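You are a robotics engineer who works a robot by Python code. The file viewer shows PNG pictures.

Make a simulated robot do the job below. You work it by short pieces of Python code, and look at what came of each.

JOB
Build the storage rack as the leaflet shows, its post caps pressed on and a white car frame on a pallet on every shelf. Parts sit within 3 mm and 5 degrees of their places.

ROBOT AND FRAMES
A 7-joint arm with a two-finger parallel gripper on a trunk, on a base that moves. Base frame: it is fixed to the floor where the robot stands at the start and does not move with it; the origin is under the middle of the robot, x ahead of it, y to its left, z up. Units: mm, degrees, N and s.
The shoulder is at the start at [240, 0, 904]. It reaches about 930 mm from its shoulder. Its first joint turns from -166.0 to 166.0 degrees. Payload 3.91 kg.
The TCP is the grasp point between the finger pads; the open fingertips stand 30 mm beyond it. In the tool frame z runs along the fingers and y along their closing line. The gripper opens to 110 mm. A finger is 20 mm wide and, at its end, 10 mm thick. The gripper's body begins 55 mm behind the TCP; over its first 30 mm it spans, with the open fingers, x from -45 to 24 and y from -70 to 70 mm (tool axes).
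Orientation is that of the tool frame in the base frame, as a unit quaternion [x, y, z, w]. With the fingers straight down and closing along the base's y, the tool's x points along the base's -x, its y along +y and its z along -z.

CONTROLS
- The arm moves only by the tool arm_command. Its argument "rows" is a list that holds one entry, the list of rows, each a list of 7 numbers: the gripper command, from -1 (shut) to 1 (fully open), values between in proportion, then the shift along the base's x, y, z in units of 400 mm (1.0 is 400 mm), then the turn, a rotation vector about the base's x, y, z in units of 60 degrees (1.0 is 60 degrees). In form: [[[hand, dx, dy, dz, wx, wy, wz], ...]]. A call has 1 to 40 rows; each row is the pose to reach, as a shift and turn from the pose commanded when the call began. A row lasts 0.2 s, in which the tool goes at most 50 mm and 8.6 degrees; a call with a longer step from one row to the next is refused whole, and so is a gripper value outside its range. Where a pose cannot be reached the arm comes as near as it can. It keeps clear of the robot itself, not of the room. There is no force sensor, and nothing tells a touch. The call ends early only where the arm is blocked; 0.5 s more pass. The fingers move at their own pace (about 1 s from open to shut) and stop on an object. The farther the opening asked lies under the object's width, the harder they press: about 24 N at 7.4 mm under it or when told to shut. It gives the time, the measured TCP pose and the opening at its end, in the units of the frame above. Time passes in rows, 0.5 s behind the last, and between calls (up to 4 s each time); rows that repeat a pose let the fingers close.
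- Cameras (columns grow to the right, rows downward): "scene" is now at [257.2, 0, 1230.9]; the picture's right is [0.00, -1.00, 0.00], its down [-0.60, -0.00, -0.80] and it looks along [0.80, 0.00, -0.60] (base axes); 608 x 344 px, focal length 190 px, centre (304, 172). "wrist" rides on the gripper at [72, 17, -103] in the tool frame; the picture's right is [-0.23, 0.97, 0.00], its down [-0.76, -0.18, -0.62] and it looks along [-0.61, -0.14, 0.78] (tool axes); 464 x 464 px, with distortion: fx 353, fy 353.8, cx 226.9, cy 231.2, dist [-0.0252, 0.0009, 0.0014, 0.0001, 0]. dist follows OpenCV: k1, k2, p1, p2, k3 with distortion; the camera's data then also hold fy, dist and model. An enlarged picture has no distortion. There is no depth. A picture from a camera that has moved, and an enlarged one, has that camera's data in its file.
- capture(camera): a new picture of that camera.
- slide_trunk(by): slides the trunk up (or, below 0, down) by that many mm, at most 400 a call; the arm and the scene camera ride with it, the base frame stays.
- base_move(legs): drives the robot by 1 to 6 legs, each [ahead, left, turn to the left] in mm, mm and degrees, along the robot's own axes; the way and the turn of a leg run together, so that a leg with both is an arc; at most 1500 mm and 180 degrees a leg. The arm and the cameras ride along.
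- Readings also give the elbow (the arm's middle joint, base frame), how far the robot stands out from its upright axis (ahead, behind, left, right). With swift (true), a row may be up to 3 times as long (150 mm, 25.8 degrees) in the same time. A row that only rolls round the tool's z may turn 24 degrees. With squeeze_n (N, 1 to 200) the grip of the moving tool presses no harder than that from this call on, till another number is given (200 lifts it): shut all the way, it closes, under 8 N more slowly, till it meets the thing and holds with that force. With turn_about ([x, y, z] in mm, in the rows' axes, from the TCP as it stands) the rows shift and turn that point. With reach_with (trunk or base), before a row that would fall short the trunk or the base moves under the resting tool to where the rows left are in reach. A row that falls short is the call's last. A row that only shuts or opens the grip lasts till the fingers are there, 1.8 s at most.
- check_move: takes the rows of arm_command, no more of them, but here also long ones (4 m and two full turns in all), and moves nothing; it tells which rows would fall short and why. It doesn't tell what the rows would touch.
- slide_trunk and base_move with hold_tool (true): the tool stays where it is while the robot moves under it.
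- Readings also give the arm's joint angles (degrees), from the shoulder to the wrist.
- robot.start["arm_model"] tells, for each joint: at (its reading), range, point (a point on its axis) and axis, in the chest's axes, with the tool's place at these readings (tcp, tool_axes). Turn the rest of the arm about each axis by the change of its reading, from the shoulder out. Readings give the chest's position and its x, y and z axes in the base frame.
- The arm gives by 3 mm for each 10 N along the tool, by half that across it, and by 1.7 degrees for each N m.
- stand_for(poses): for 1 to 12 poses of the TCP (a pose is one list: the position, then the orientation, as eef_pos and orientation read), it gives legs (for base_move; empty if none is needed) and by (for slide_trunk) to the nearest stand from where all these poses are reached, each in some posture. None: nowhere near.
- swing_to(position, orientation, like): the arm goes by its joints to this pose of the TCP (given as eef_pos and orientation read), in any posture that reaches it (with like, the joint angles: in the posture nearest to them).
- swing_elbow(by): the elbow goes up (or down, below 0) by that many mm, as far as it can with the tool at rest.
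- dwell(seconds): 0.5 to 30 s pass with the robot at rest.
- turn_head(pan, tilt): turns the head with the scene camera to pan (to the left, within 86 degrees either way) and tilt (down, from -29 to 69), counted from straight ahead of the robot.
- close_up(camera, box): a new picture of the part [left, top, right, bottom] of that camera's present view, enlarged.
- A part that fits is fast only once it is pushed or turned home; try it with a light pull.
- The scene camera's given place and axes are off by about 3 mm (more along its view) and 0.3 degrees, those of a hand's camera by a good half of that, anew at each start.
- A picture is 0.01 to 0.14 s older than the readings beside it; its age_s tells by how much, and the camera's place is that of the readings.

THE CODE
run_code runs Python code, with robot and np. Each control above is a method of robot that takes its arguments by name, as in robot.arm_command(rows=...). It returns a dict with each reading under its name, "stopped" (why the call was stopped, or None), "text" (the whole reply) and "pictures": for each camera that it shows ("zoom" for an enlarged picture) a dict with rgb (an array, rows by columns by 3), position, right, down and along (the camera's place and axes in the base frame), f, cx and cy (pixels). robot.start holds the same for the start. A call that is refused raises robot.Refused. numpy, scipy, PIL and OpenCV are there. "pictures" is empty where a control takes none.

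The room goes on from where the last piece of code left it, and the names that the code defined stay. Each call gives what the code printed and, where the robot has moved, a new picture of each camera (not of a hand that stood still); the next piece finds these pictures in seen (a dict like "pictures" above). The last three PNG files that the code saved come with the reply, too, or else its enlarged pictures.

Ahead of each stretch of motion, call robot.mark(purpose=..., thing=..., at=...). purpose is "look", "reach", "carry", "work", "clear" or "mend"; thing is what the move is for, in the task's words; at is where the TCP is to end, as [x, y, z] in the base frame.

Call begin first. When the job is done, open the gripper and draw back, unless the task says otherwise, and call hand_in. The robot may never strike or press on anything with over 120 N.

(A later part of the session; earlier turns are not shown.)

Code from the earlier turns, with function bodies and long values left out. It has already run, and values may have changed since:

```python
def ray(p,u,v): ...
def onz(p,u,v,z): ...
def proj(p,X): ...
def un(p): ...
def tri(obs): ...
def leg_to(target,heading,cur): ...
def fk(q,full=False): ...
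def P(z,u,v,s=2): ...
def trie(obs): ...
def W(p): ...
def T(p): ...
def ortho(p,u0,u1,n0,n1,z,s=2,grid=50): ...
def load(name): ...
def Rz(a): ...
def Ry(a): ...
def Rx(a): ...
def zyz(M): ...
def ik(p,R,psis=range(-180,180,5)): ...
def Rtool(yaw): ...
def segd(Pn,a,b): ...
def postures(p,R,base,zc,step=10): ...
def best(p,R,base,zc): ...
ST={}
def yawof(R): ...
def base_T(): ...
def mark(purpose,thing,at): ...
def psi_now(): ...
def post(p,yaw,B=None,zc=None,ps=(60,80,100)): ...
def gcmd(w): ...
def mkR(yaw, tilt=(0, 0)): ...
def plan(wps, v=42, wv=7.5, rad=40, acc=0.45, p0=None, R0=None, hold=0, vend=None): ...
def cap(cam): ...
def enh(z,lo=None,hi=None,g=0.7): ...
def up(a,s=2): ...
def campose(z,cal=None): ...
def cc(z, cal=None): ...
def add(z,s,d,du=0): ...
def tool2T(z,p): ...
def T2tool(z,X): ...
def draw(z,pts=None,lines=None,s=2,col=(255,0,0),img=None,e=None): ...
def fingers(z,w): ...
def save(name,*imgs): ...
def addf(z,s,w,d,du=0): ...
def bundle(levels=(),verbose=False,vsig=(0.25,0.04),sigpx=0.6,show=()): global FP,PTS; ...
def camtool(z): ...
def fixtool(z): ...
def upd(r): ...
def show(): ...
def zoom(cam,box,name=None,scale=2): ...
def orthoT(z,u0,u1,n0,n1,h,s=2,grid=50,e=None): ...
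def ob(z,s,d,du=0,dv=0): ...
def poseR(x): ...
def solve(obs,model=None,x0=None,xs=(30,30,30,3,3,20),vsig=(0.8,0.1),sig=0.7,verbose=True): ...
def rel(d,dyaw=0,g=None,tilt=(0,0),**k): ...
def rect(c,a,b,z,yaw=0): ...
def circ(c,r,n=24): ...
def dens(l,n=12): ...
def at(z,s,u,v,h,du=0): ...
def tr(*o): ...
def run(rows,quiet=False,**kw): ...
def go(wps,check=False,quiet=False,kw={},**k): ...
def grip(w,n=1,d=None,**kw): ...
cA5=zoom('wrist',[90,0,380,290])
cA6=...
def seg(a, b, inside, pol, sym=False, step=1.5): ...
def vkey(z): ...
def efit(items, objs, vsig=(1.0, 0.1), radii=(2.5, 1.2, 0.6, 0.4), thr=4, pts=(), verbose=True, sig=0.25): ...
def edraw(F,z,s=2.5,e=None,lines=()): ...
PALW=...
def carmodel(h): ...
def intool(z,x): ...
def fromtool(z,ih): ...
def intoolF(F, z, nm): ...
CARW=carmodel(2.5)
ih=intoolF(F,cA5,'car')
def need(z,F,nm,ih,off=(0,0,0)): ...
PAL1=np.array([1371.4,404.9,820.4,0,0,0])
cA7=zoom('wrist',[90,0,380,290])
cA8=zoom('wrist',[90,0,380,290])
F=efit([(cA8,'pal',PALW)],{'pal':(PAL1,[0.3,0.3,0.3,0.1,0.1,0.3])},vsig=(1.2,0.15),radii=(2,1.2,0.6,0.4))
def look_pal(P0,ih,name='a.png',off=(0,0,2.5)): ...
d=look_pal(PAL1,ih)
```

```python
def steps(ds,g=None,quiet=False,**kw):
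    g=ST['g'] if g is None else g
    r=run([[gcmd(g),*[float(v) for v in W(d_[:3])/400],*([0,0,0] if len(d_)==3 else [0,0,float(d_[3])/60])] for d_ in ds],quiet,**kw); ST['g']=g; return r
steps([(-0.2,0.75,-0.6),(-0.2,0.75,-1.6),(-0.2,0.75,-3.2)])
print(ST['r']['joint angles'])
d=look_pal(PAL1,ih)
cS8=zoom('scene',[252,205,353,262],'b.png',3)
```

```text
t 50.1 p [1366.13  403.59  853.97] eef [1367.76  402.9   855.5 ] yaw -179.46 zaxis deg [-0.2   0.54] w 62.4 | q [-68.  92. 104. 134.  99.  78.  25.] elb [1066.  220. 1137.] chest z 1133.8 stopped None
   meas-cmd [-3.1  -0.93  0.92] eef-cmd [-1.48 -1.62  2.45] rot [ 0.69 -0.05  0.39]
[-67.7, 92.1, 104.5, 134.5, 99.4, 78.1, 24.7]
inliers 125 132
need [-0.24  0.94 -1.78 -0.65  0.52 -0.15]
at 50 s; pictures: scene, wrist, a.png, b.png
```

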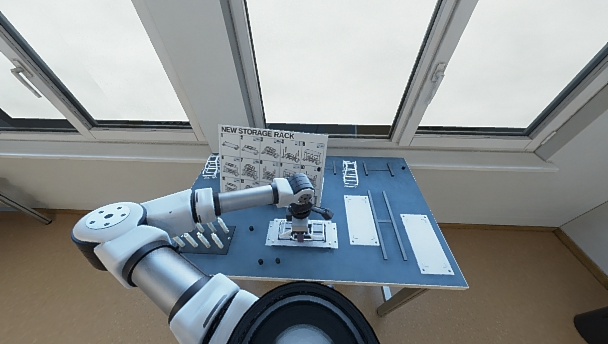

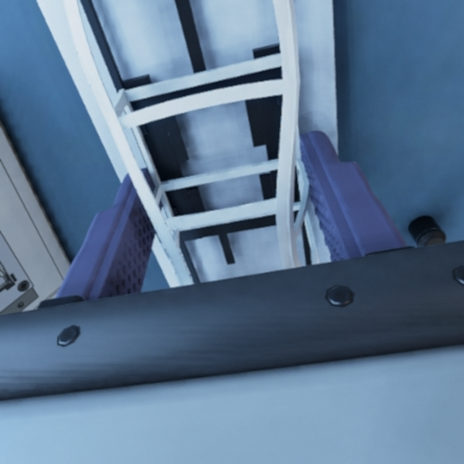

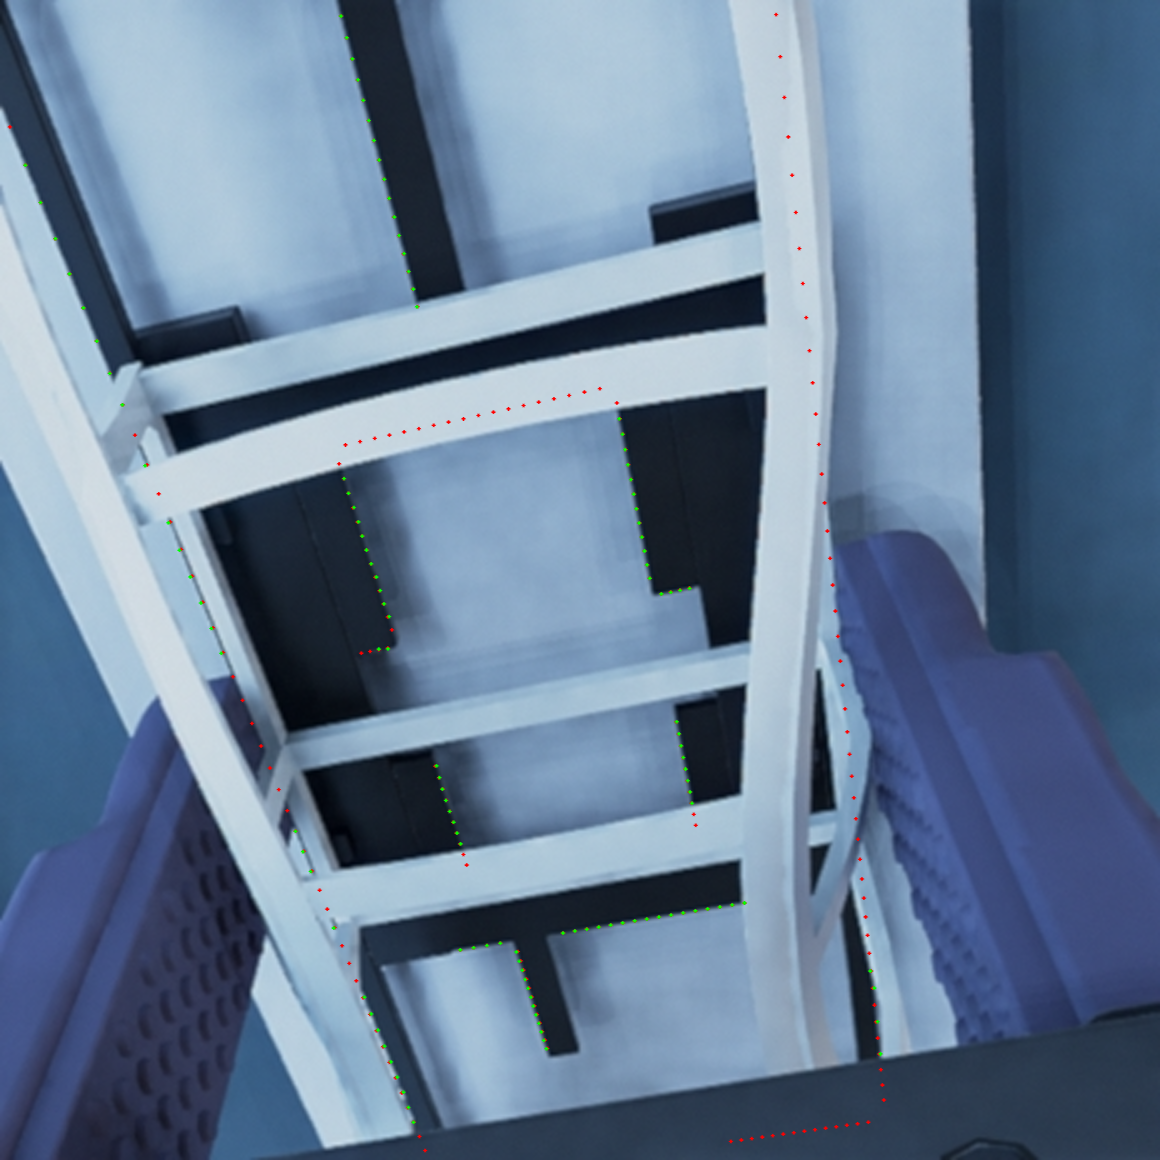

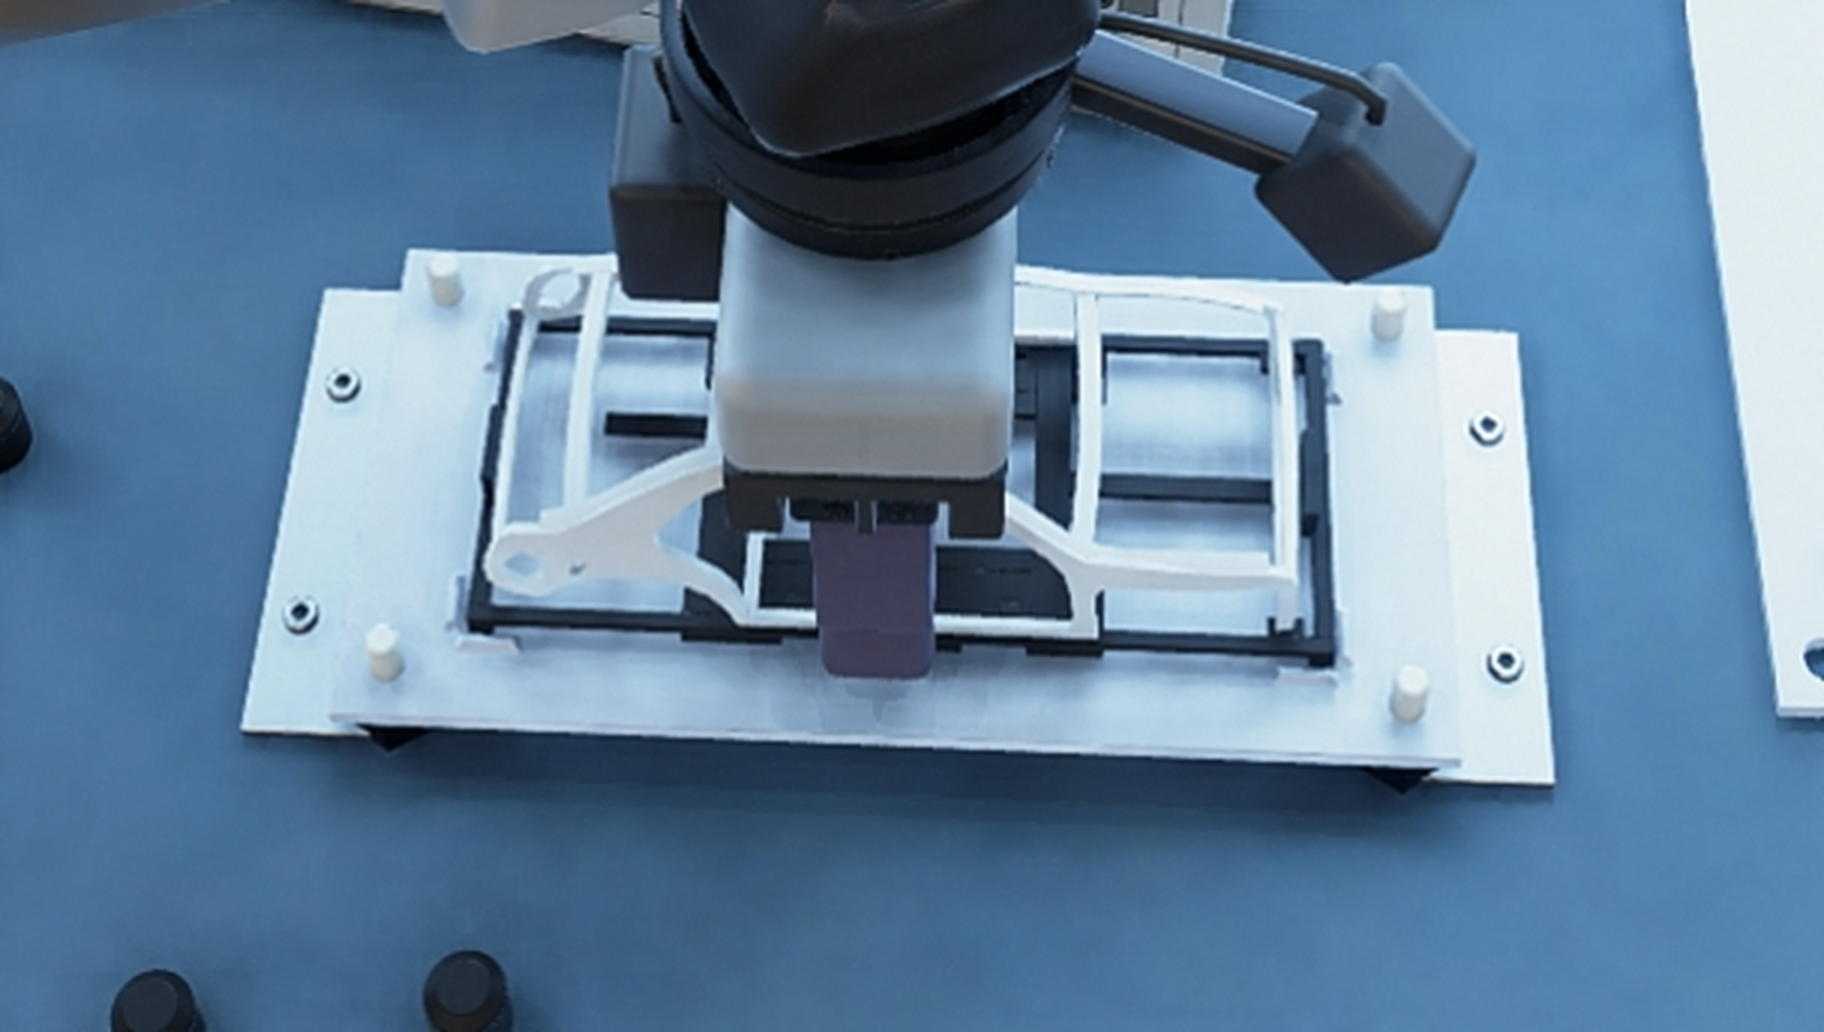

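```python
mark('mend','first car frame',ST['p']+[0,0.9,-1.8])
steps([(0,0,6),(0.2,0.55,14),(0.2,0.55,14),(0.2,0.55,10),(0.2,0.55,6.5),(0.2,0.55,4.3)])
print(ST['r']['joint angles'])
d=look_pal(PAL1,ih)
```

```text
t 51.6 p [1366.7   404.17  856.12] eef [1366.94  403.45  856.7 ] yaw -179.49 zaxis deg [-0.22 -0.09] w 62.4 | q [-68.  92. 104. 134.  98.  78.  25.] elb [1066.  221. 1142.] chest z 1133.5 stopped None
   meas-cmd [-2.73 -0.89 -1.23] eef-cmd [-2.5  -1.62 -0.65] rot [ 0.06 -0.03  0.36]
[-67.6, 92.4, 104.2, 134.3, 98.2, 78.4, 25.2]
inliers 125 129
need [-0.18  1.2  -4.01  0.    0.5  -0.03]
at 52 s; pictures: scene, wrist, a.png
```

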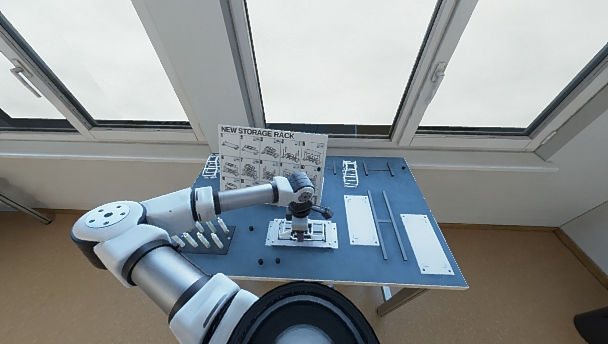

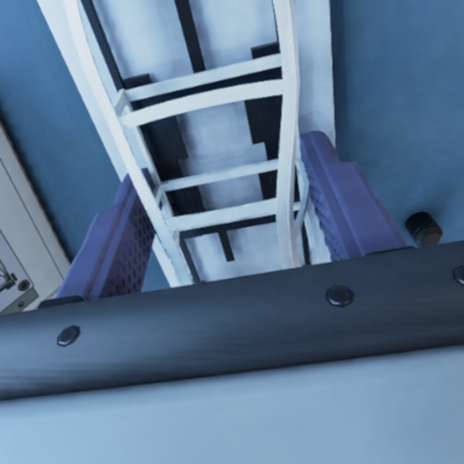

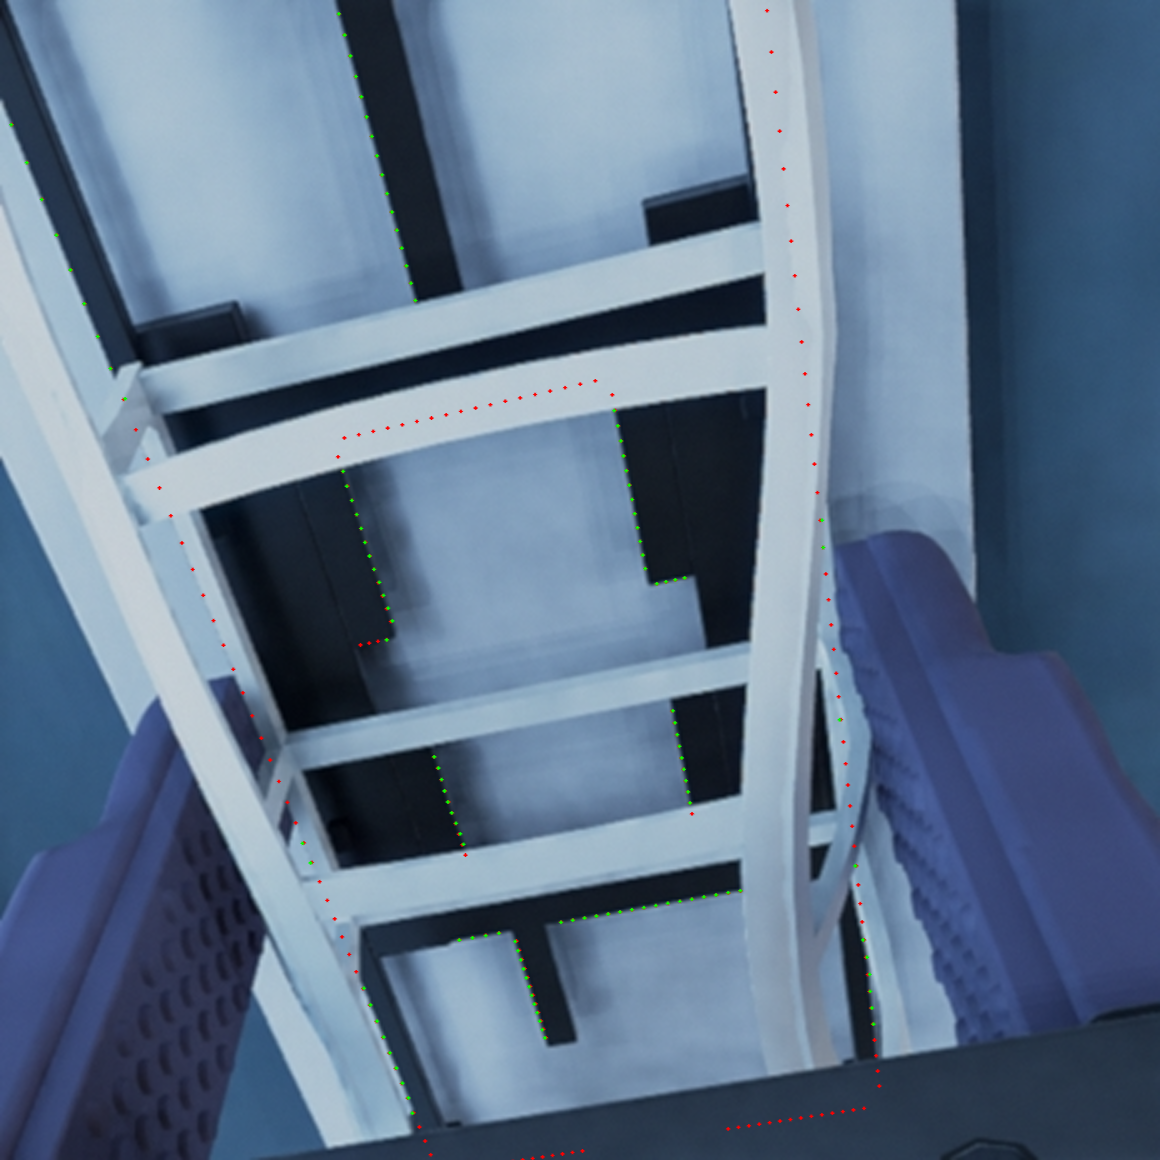

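```python
upd(robot.dwell(seconds=1.0)); show(); print(ST['r']['joint angles'])
d=look_pal(PAL1,ih,None)
```

```text
t 52.6 p [1366.92  404.3   856.29] eef [1367.11  403.55  856.9 ] yaw -179.51 zaxis deg [-0.2  -0.09] w 62.4 | q [-68.  92. 104. 134.  98.  78.  25.] elb [1066.  221. 1142.] chest z 1133.5 stopped None
[-67.6, 92.4, 104.1, 134.3, 98.1, 78.4, 25.2]
inliers 129 130
need [-0.46  1.12 -4.17  0.02  0.5  -0.02]
at 53 s; pictures: scene, wrist, 129_zoom.png
```

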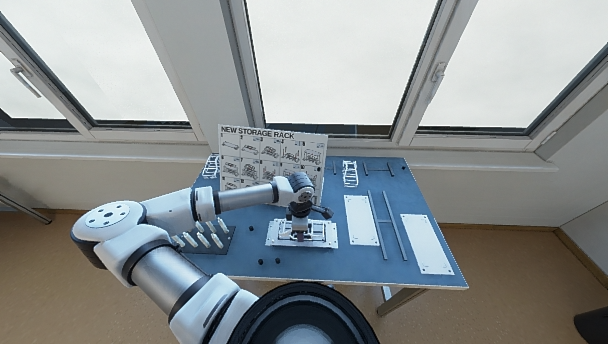

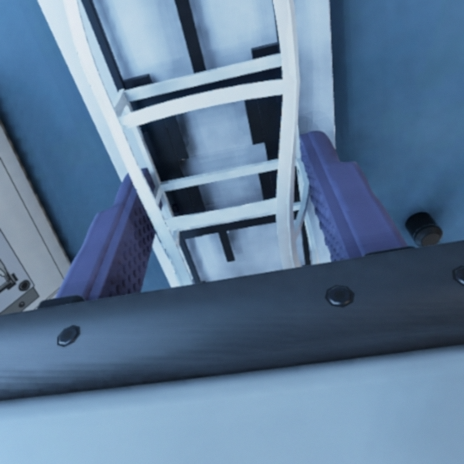

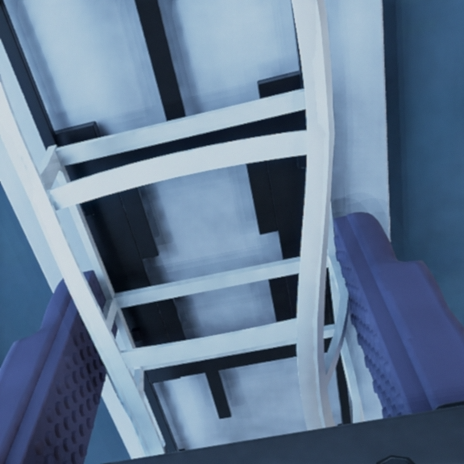

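```python
for q in [[-67.5, 92.2, 104.1, 133.9, 98.5, 78.5, 24.8],[-67.6, 92.2, 104.3, 134.3, 98.7, 78.4, 25.1],[-67.7, 92.1, 104.5, 134.5, 99.4, 78.1, 24.7],[-67.6, 92.4, 104.2, 134.3, 98.2, 78.4, 25.2],[-67.6, 92.4, 104.1, 134.3, 98.1, 78.4, 25.2]]:
    p_,R_=fk(np.array(q)); print(Rz(93)@p_, yawof(Rz(93)@R_))
mark('carry','first car frame',ST['p']+[-0.4,1.1,-4.2])
steps([(-0.4,1.1,-1.0),(-0.4,1.1,-1.8)])
print(ST['r']['joint angles'],Rz(93)@fk(np.array(ST['r']['joint angles']))[0])
d=look_pal(PAL1,ih,None)
```

```text
[ -33.53  438.48 -277.46] -178.80956024648674
[ -32.79  436.04 -278.23] -179.43031285204
[ -32.53  436.45 -279.36] -179.2595593751195
[ -32.76  435.24 -277.21] -179.43320865493408
[ -32.42  435.38 -276.68] -179.41699545637735
t 53.2 p [1365.88  404.4   855.72] eef [1367.38  405.38  855.6 ] yaw -179.53 zaxis deg [-0.18 -0.26] w 62.4 | q [-67.  92. 104. 134.  98.  78.  25.] elb [1068.  221. 1137.] chest z 1133.5 stopped None
   meas-cmd [-3.16 -1.76  0.17] eef-cmd [-1.66 -0.79  0.05] rot [-0.11 -0.07  0.32]
[-67.4, 92.3, 104.3, 133.9, 98.3, 78.3, 25.3] [ -32.82  437.46 -278.3 ]
inliers 117 121
need [-0.19 -0.49 -2.74  0.1   0.55 -0.01]
at 53 s; pictures: scene, wrist, 133_zoom.png
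```

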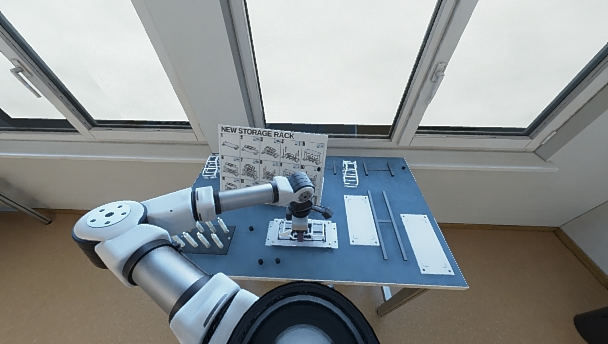

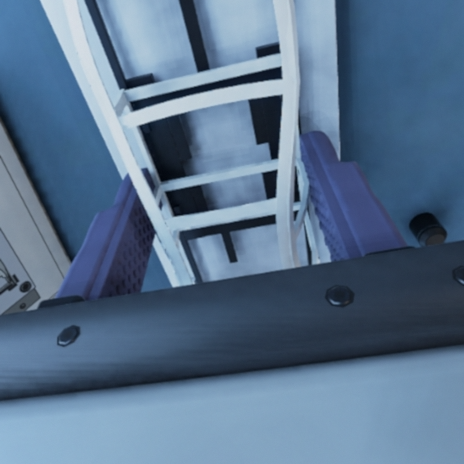

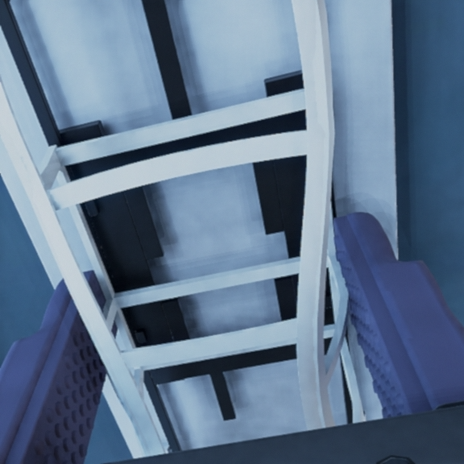

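```python
steps([(-0.1,-0.25,-1.6),(-0.1,-0.25,-3.3)])
print(ST['r']['joint angles'],Rz(93)@fk(np.array(ST['r']['joint angles']))[0])
d=look_pal(PAL1,ih,'a.png')
```

```text
t 53.7 p [1366.93  405.05  854.65] eef [1367.81  405.06  856.  ] yaw -179.60 zaxis deg [-0.15 -0.35] w 62.4 | q [-67.  92. 104. 134.  98.  78.  25.] elb [1067.  222. 1138.] chest z 1133.8 stopped None
   meas-cmd [-2.01 -0.87  2.4 ] eef-cmd [-1.12 -0.85  3.75] rot [-0.2  -0.1   0.26]
[-67.3, 92.2, 104.4, 133.7, 98.2, 78.3, 25.4] [ -32.65  437.7  -279.23]
inliers 117 120
need [-0.17 -0.45 -1.99  0.22  0.55 -0.01]
at 54 s; pictures: scene, wrist, a.png
```

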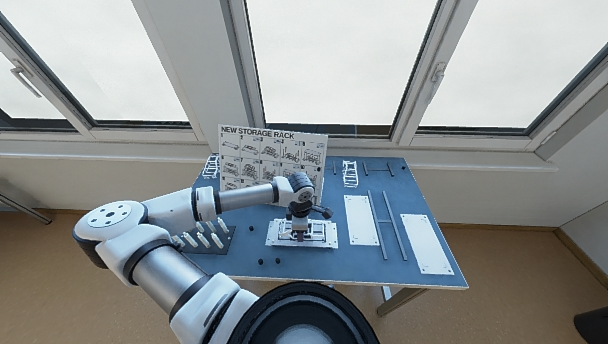

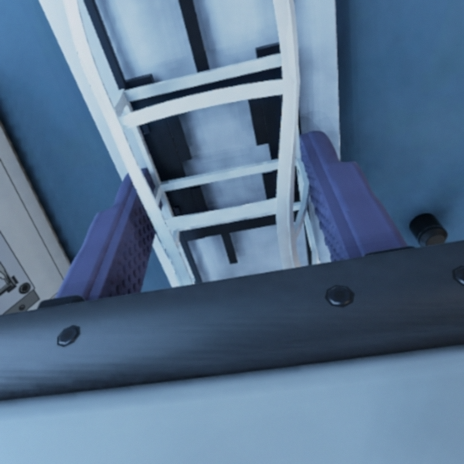

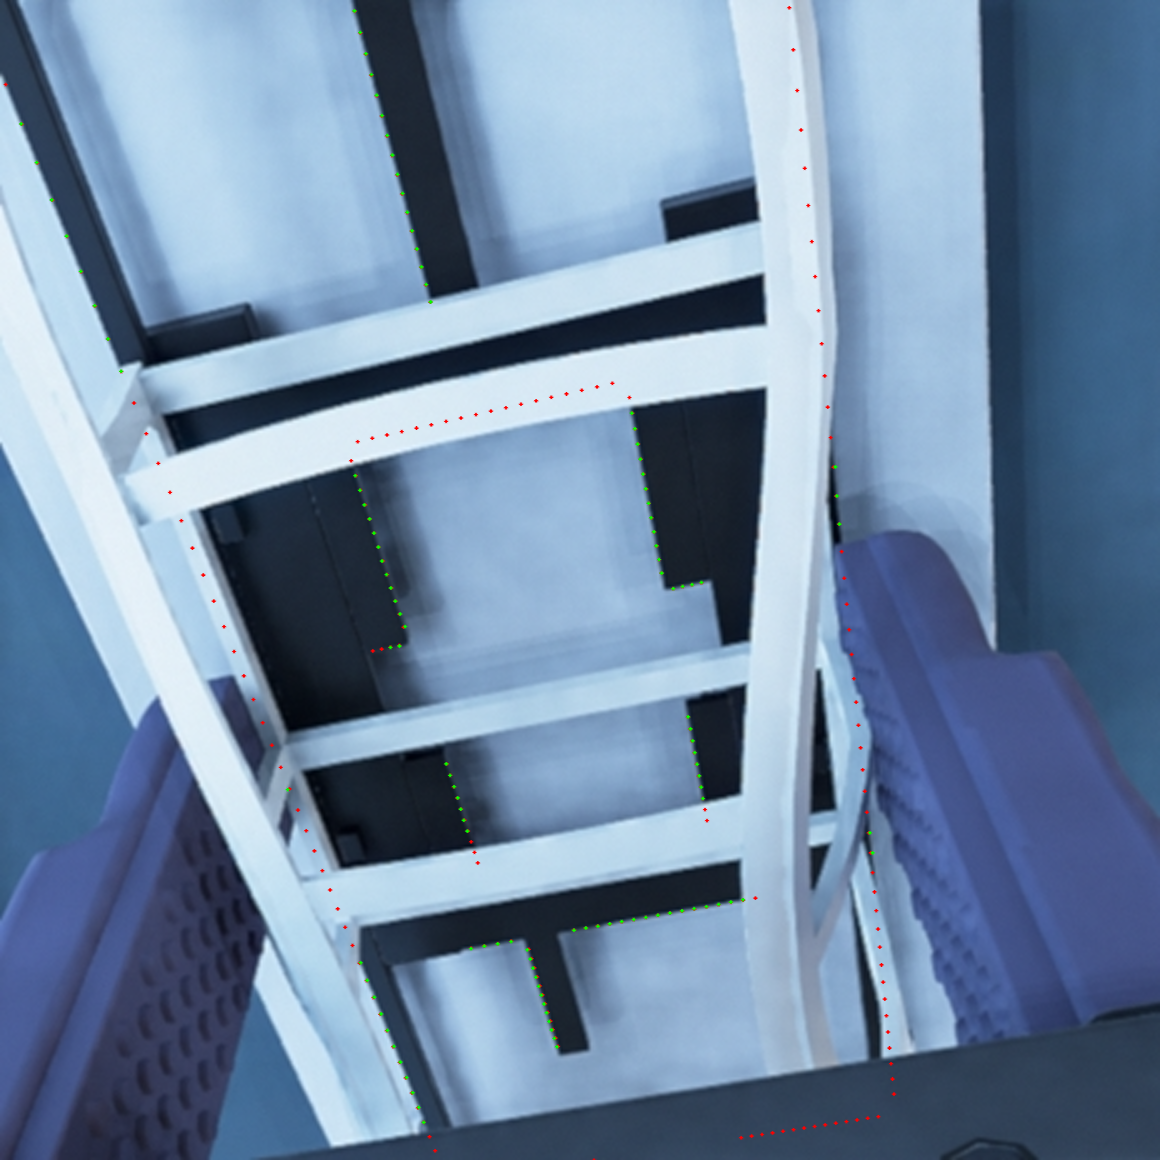

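```python
mark('work','first car frame',ST['p']+[0,-0.6,-2])
steps([(0,-0.5,1.2),(0,-1.0,1.2),(0,-1.0,0.6)])
print(ST['r']['joint angles'],Rz(93)@fk(np.array(ST['r']['joint angles']))[0])
d=look_pal(PAL1,ih,'a.png')
```

```text
t 54.4 p [1366.94  405.1   854.65] eef [1367.81  405.06  856.  ] yaw -179.60 zaxis deg [-0.16 -0.4 ] w 62.4 | q [-67.  92. 104. 134.  98.  78.  26.] elb [1067.  222. 1138.] chest z 1133.6 stopped None
   meas-cmd [-1.99  0.19  1.8 ] eef-cmd [-1.12  0.15  3.15] rot [-0.25 -0.09  0.25]
[-67.3, 92.3, 104.4, 133.7, 98.1, 78.3, 25.5] [ -32.95  437.55 -278.99]
inliers 117 120
need [-0.22 -0.45 -1.99  0.29  0.54  0.01]
at 54 s; pictures: scene, wrist, a.png
```

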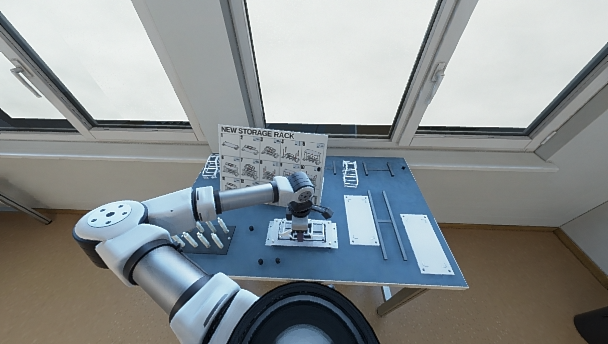

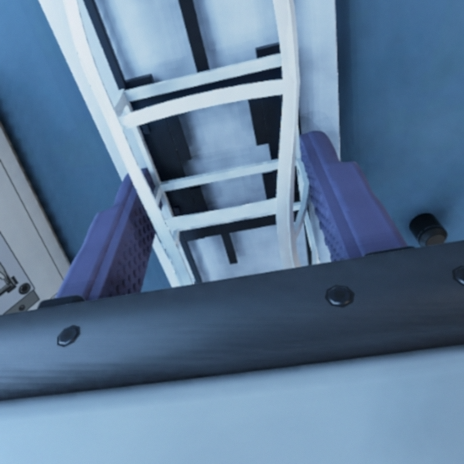

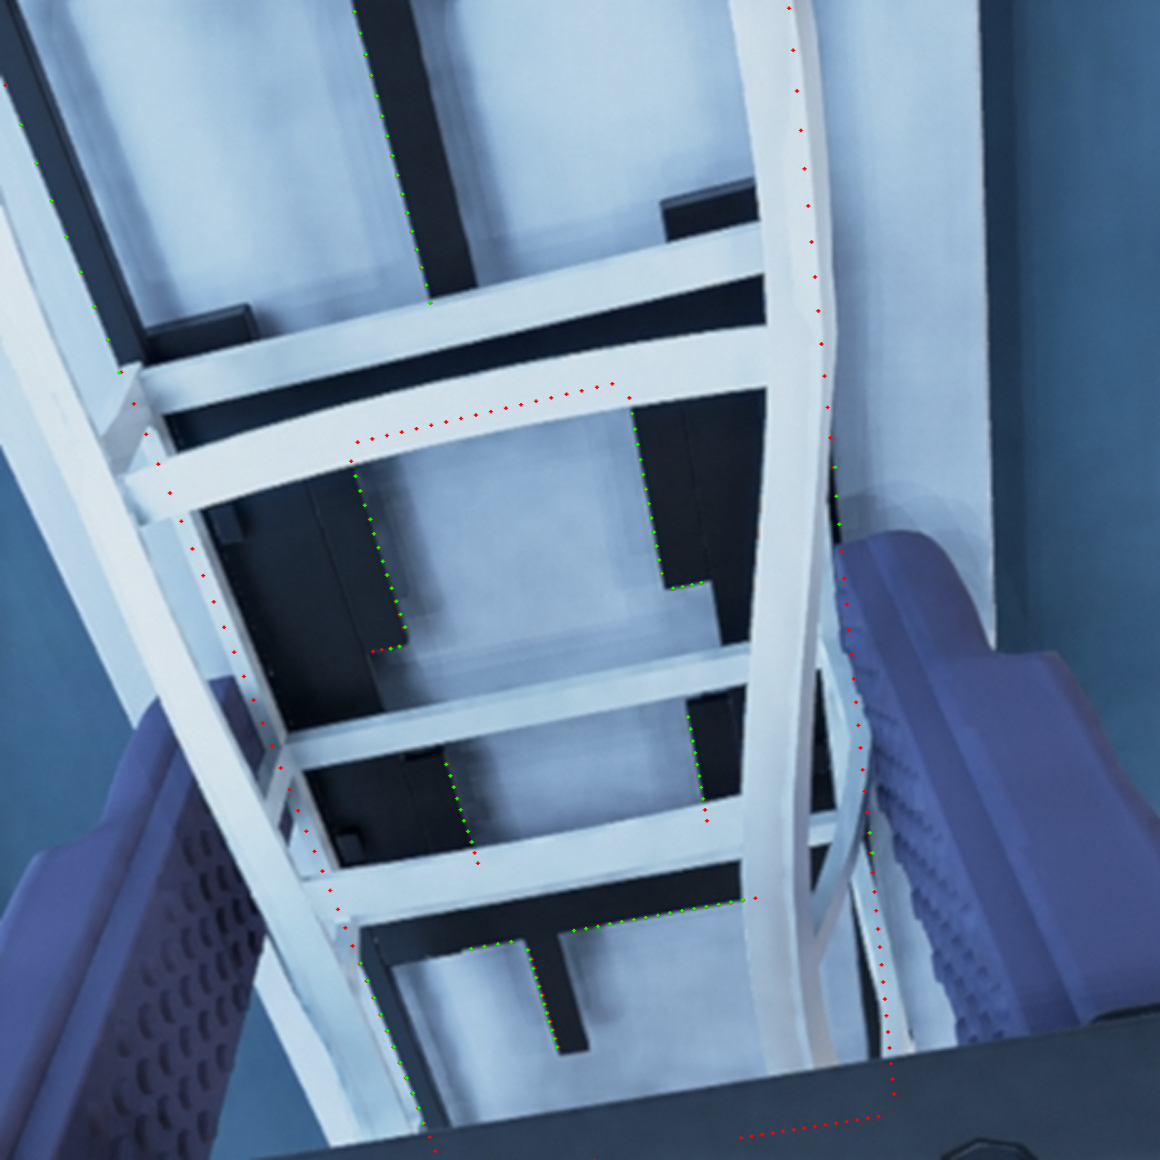

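```python
steps([(0,-0.5,0.9),(0,-1.0,0.9),(0,-1.0,0.9)])
print(ST['r']['joint angles'],Rz(93)@fk(np.array(ST['r']['joint angles']))[0])
d=look_pal(PAL1,ih,'a.png')
```

```text
t 55.1 p [1367.47  403.09  853.27] eef [1367.81  403.76  853.1 ] yaw -179.55 zaxis deg [-0.1  -0.06] w 62.4 | q [-67.  92. 105. 134.  99.  78.  25.] elb [1066.  220. 1140.] chest z 1133.5 stopped None
   meas-cmd [-1.47 -0.82 -0.48] eef-cmd [-1.13 -0.16 -0.65] rot [ 0.09 -0.15  0.3 ]
[-67.4, 92.2, 104.6, 134.1, 98.6, 78.1, 25.2] [ -31.89  436.03 -280.  ]
inliers 121 130
need [-0.52  0.42 -1.01 -0.04  0.55 -0.1 ]
at 55 s; pictures: scene, wrist, a.png
```

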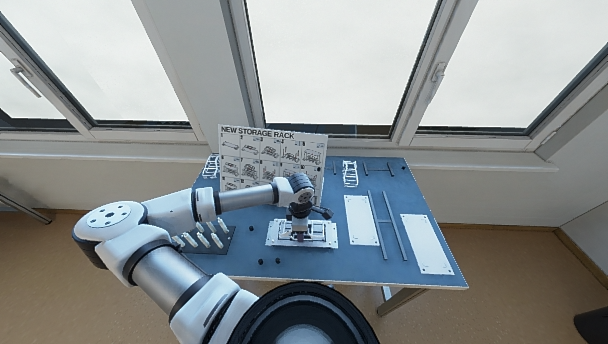

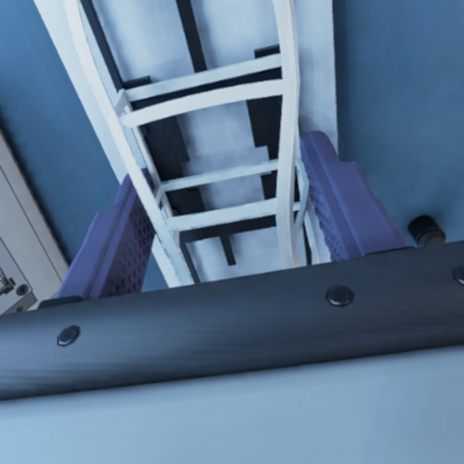

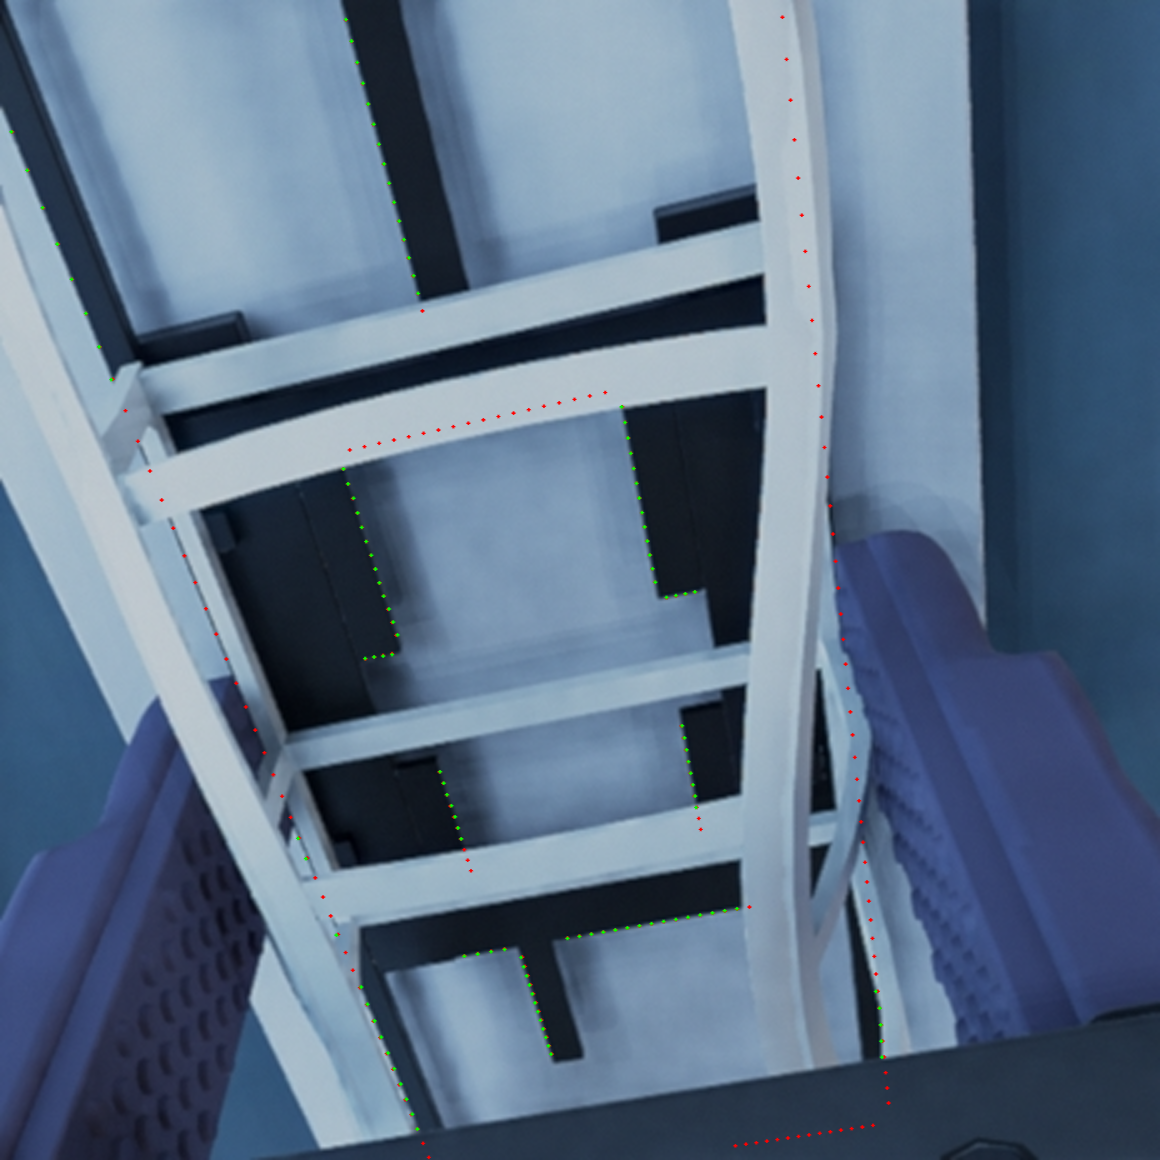

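```python
mark('carry','first car frame',ST['p']+[0,0,-1])
steps([(0,0,-1.2)])
mark('clear','first car frame',ST['p']+[0,0,70])
grip(82)
z=zoom('wrist',[90,0,380,290])
F=efit([(z,'car',CARW),(z,'pal',PALW)],{'car':(PAL1+[0,0,2.5,0,0,0],[2,2,1.5,0.4,0.4,1]),'pal':(PAL1,[0.3,0.3,0.3,0.1,0.1,0.3])},vsig=(1.2,0.15),radii=(1.2,0.6,0.4))
print(F['car']-F['pal']); save('a.png',edraw(F,z))
cS9=zoom('scene',[252,205,353,262],'b.png',3)
postS=zoom('scene',[150,205,251,262],'c.png',3)
```

```text
t 55.5 p [1368.26  402.37  852.86] eef [1368.88  402.43  854.9 ] yaw -179.58 zaxis deg [-0.16 -0.01] w 62.4 | q [-68.  92. 105. 134.  99.  78.  25.] elb [1067.  222. 1139.] chest z 1133.5 stopped None
   meas-cmd [-0.67 -1.55  0.31] eef-cmd [-0.05 -1.49  2.35] rot [ 0.14 -0.09  0.27]
grip 82 -> 81.5 None [1368.25  402.36  852.86]
car [1373.24  404.84  824.48    0.09   -0.2     0.02] sd [0.43 0.35 0.53 0.32 0.29 0.21]
pal [1371.36  404.84  820.33    0.01   -0.01    0.15] sd [0.29 0.29 0.29 0.1  0.1  0.16]
 views [('wrist', [-0.99, 0.33, 0.02, -0.05, -0.04, 0.04])]
 edges [('wrist', 'car', '173/176/201', 0.05), ('wrist', 'pal', '62/75/262', 0.05)] pts []
[ 1.88 -0.    4.16  0.08 -0.2  -0.14]
at 57 s; pictures: scene, wrist, a.png, b.png, c.png
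```

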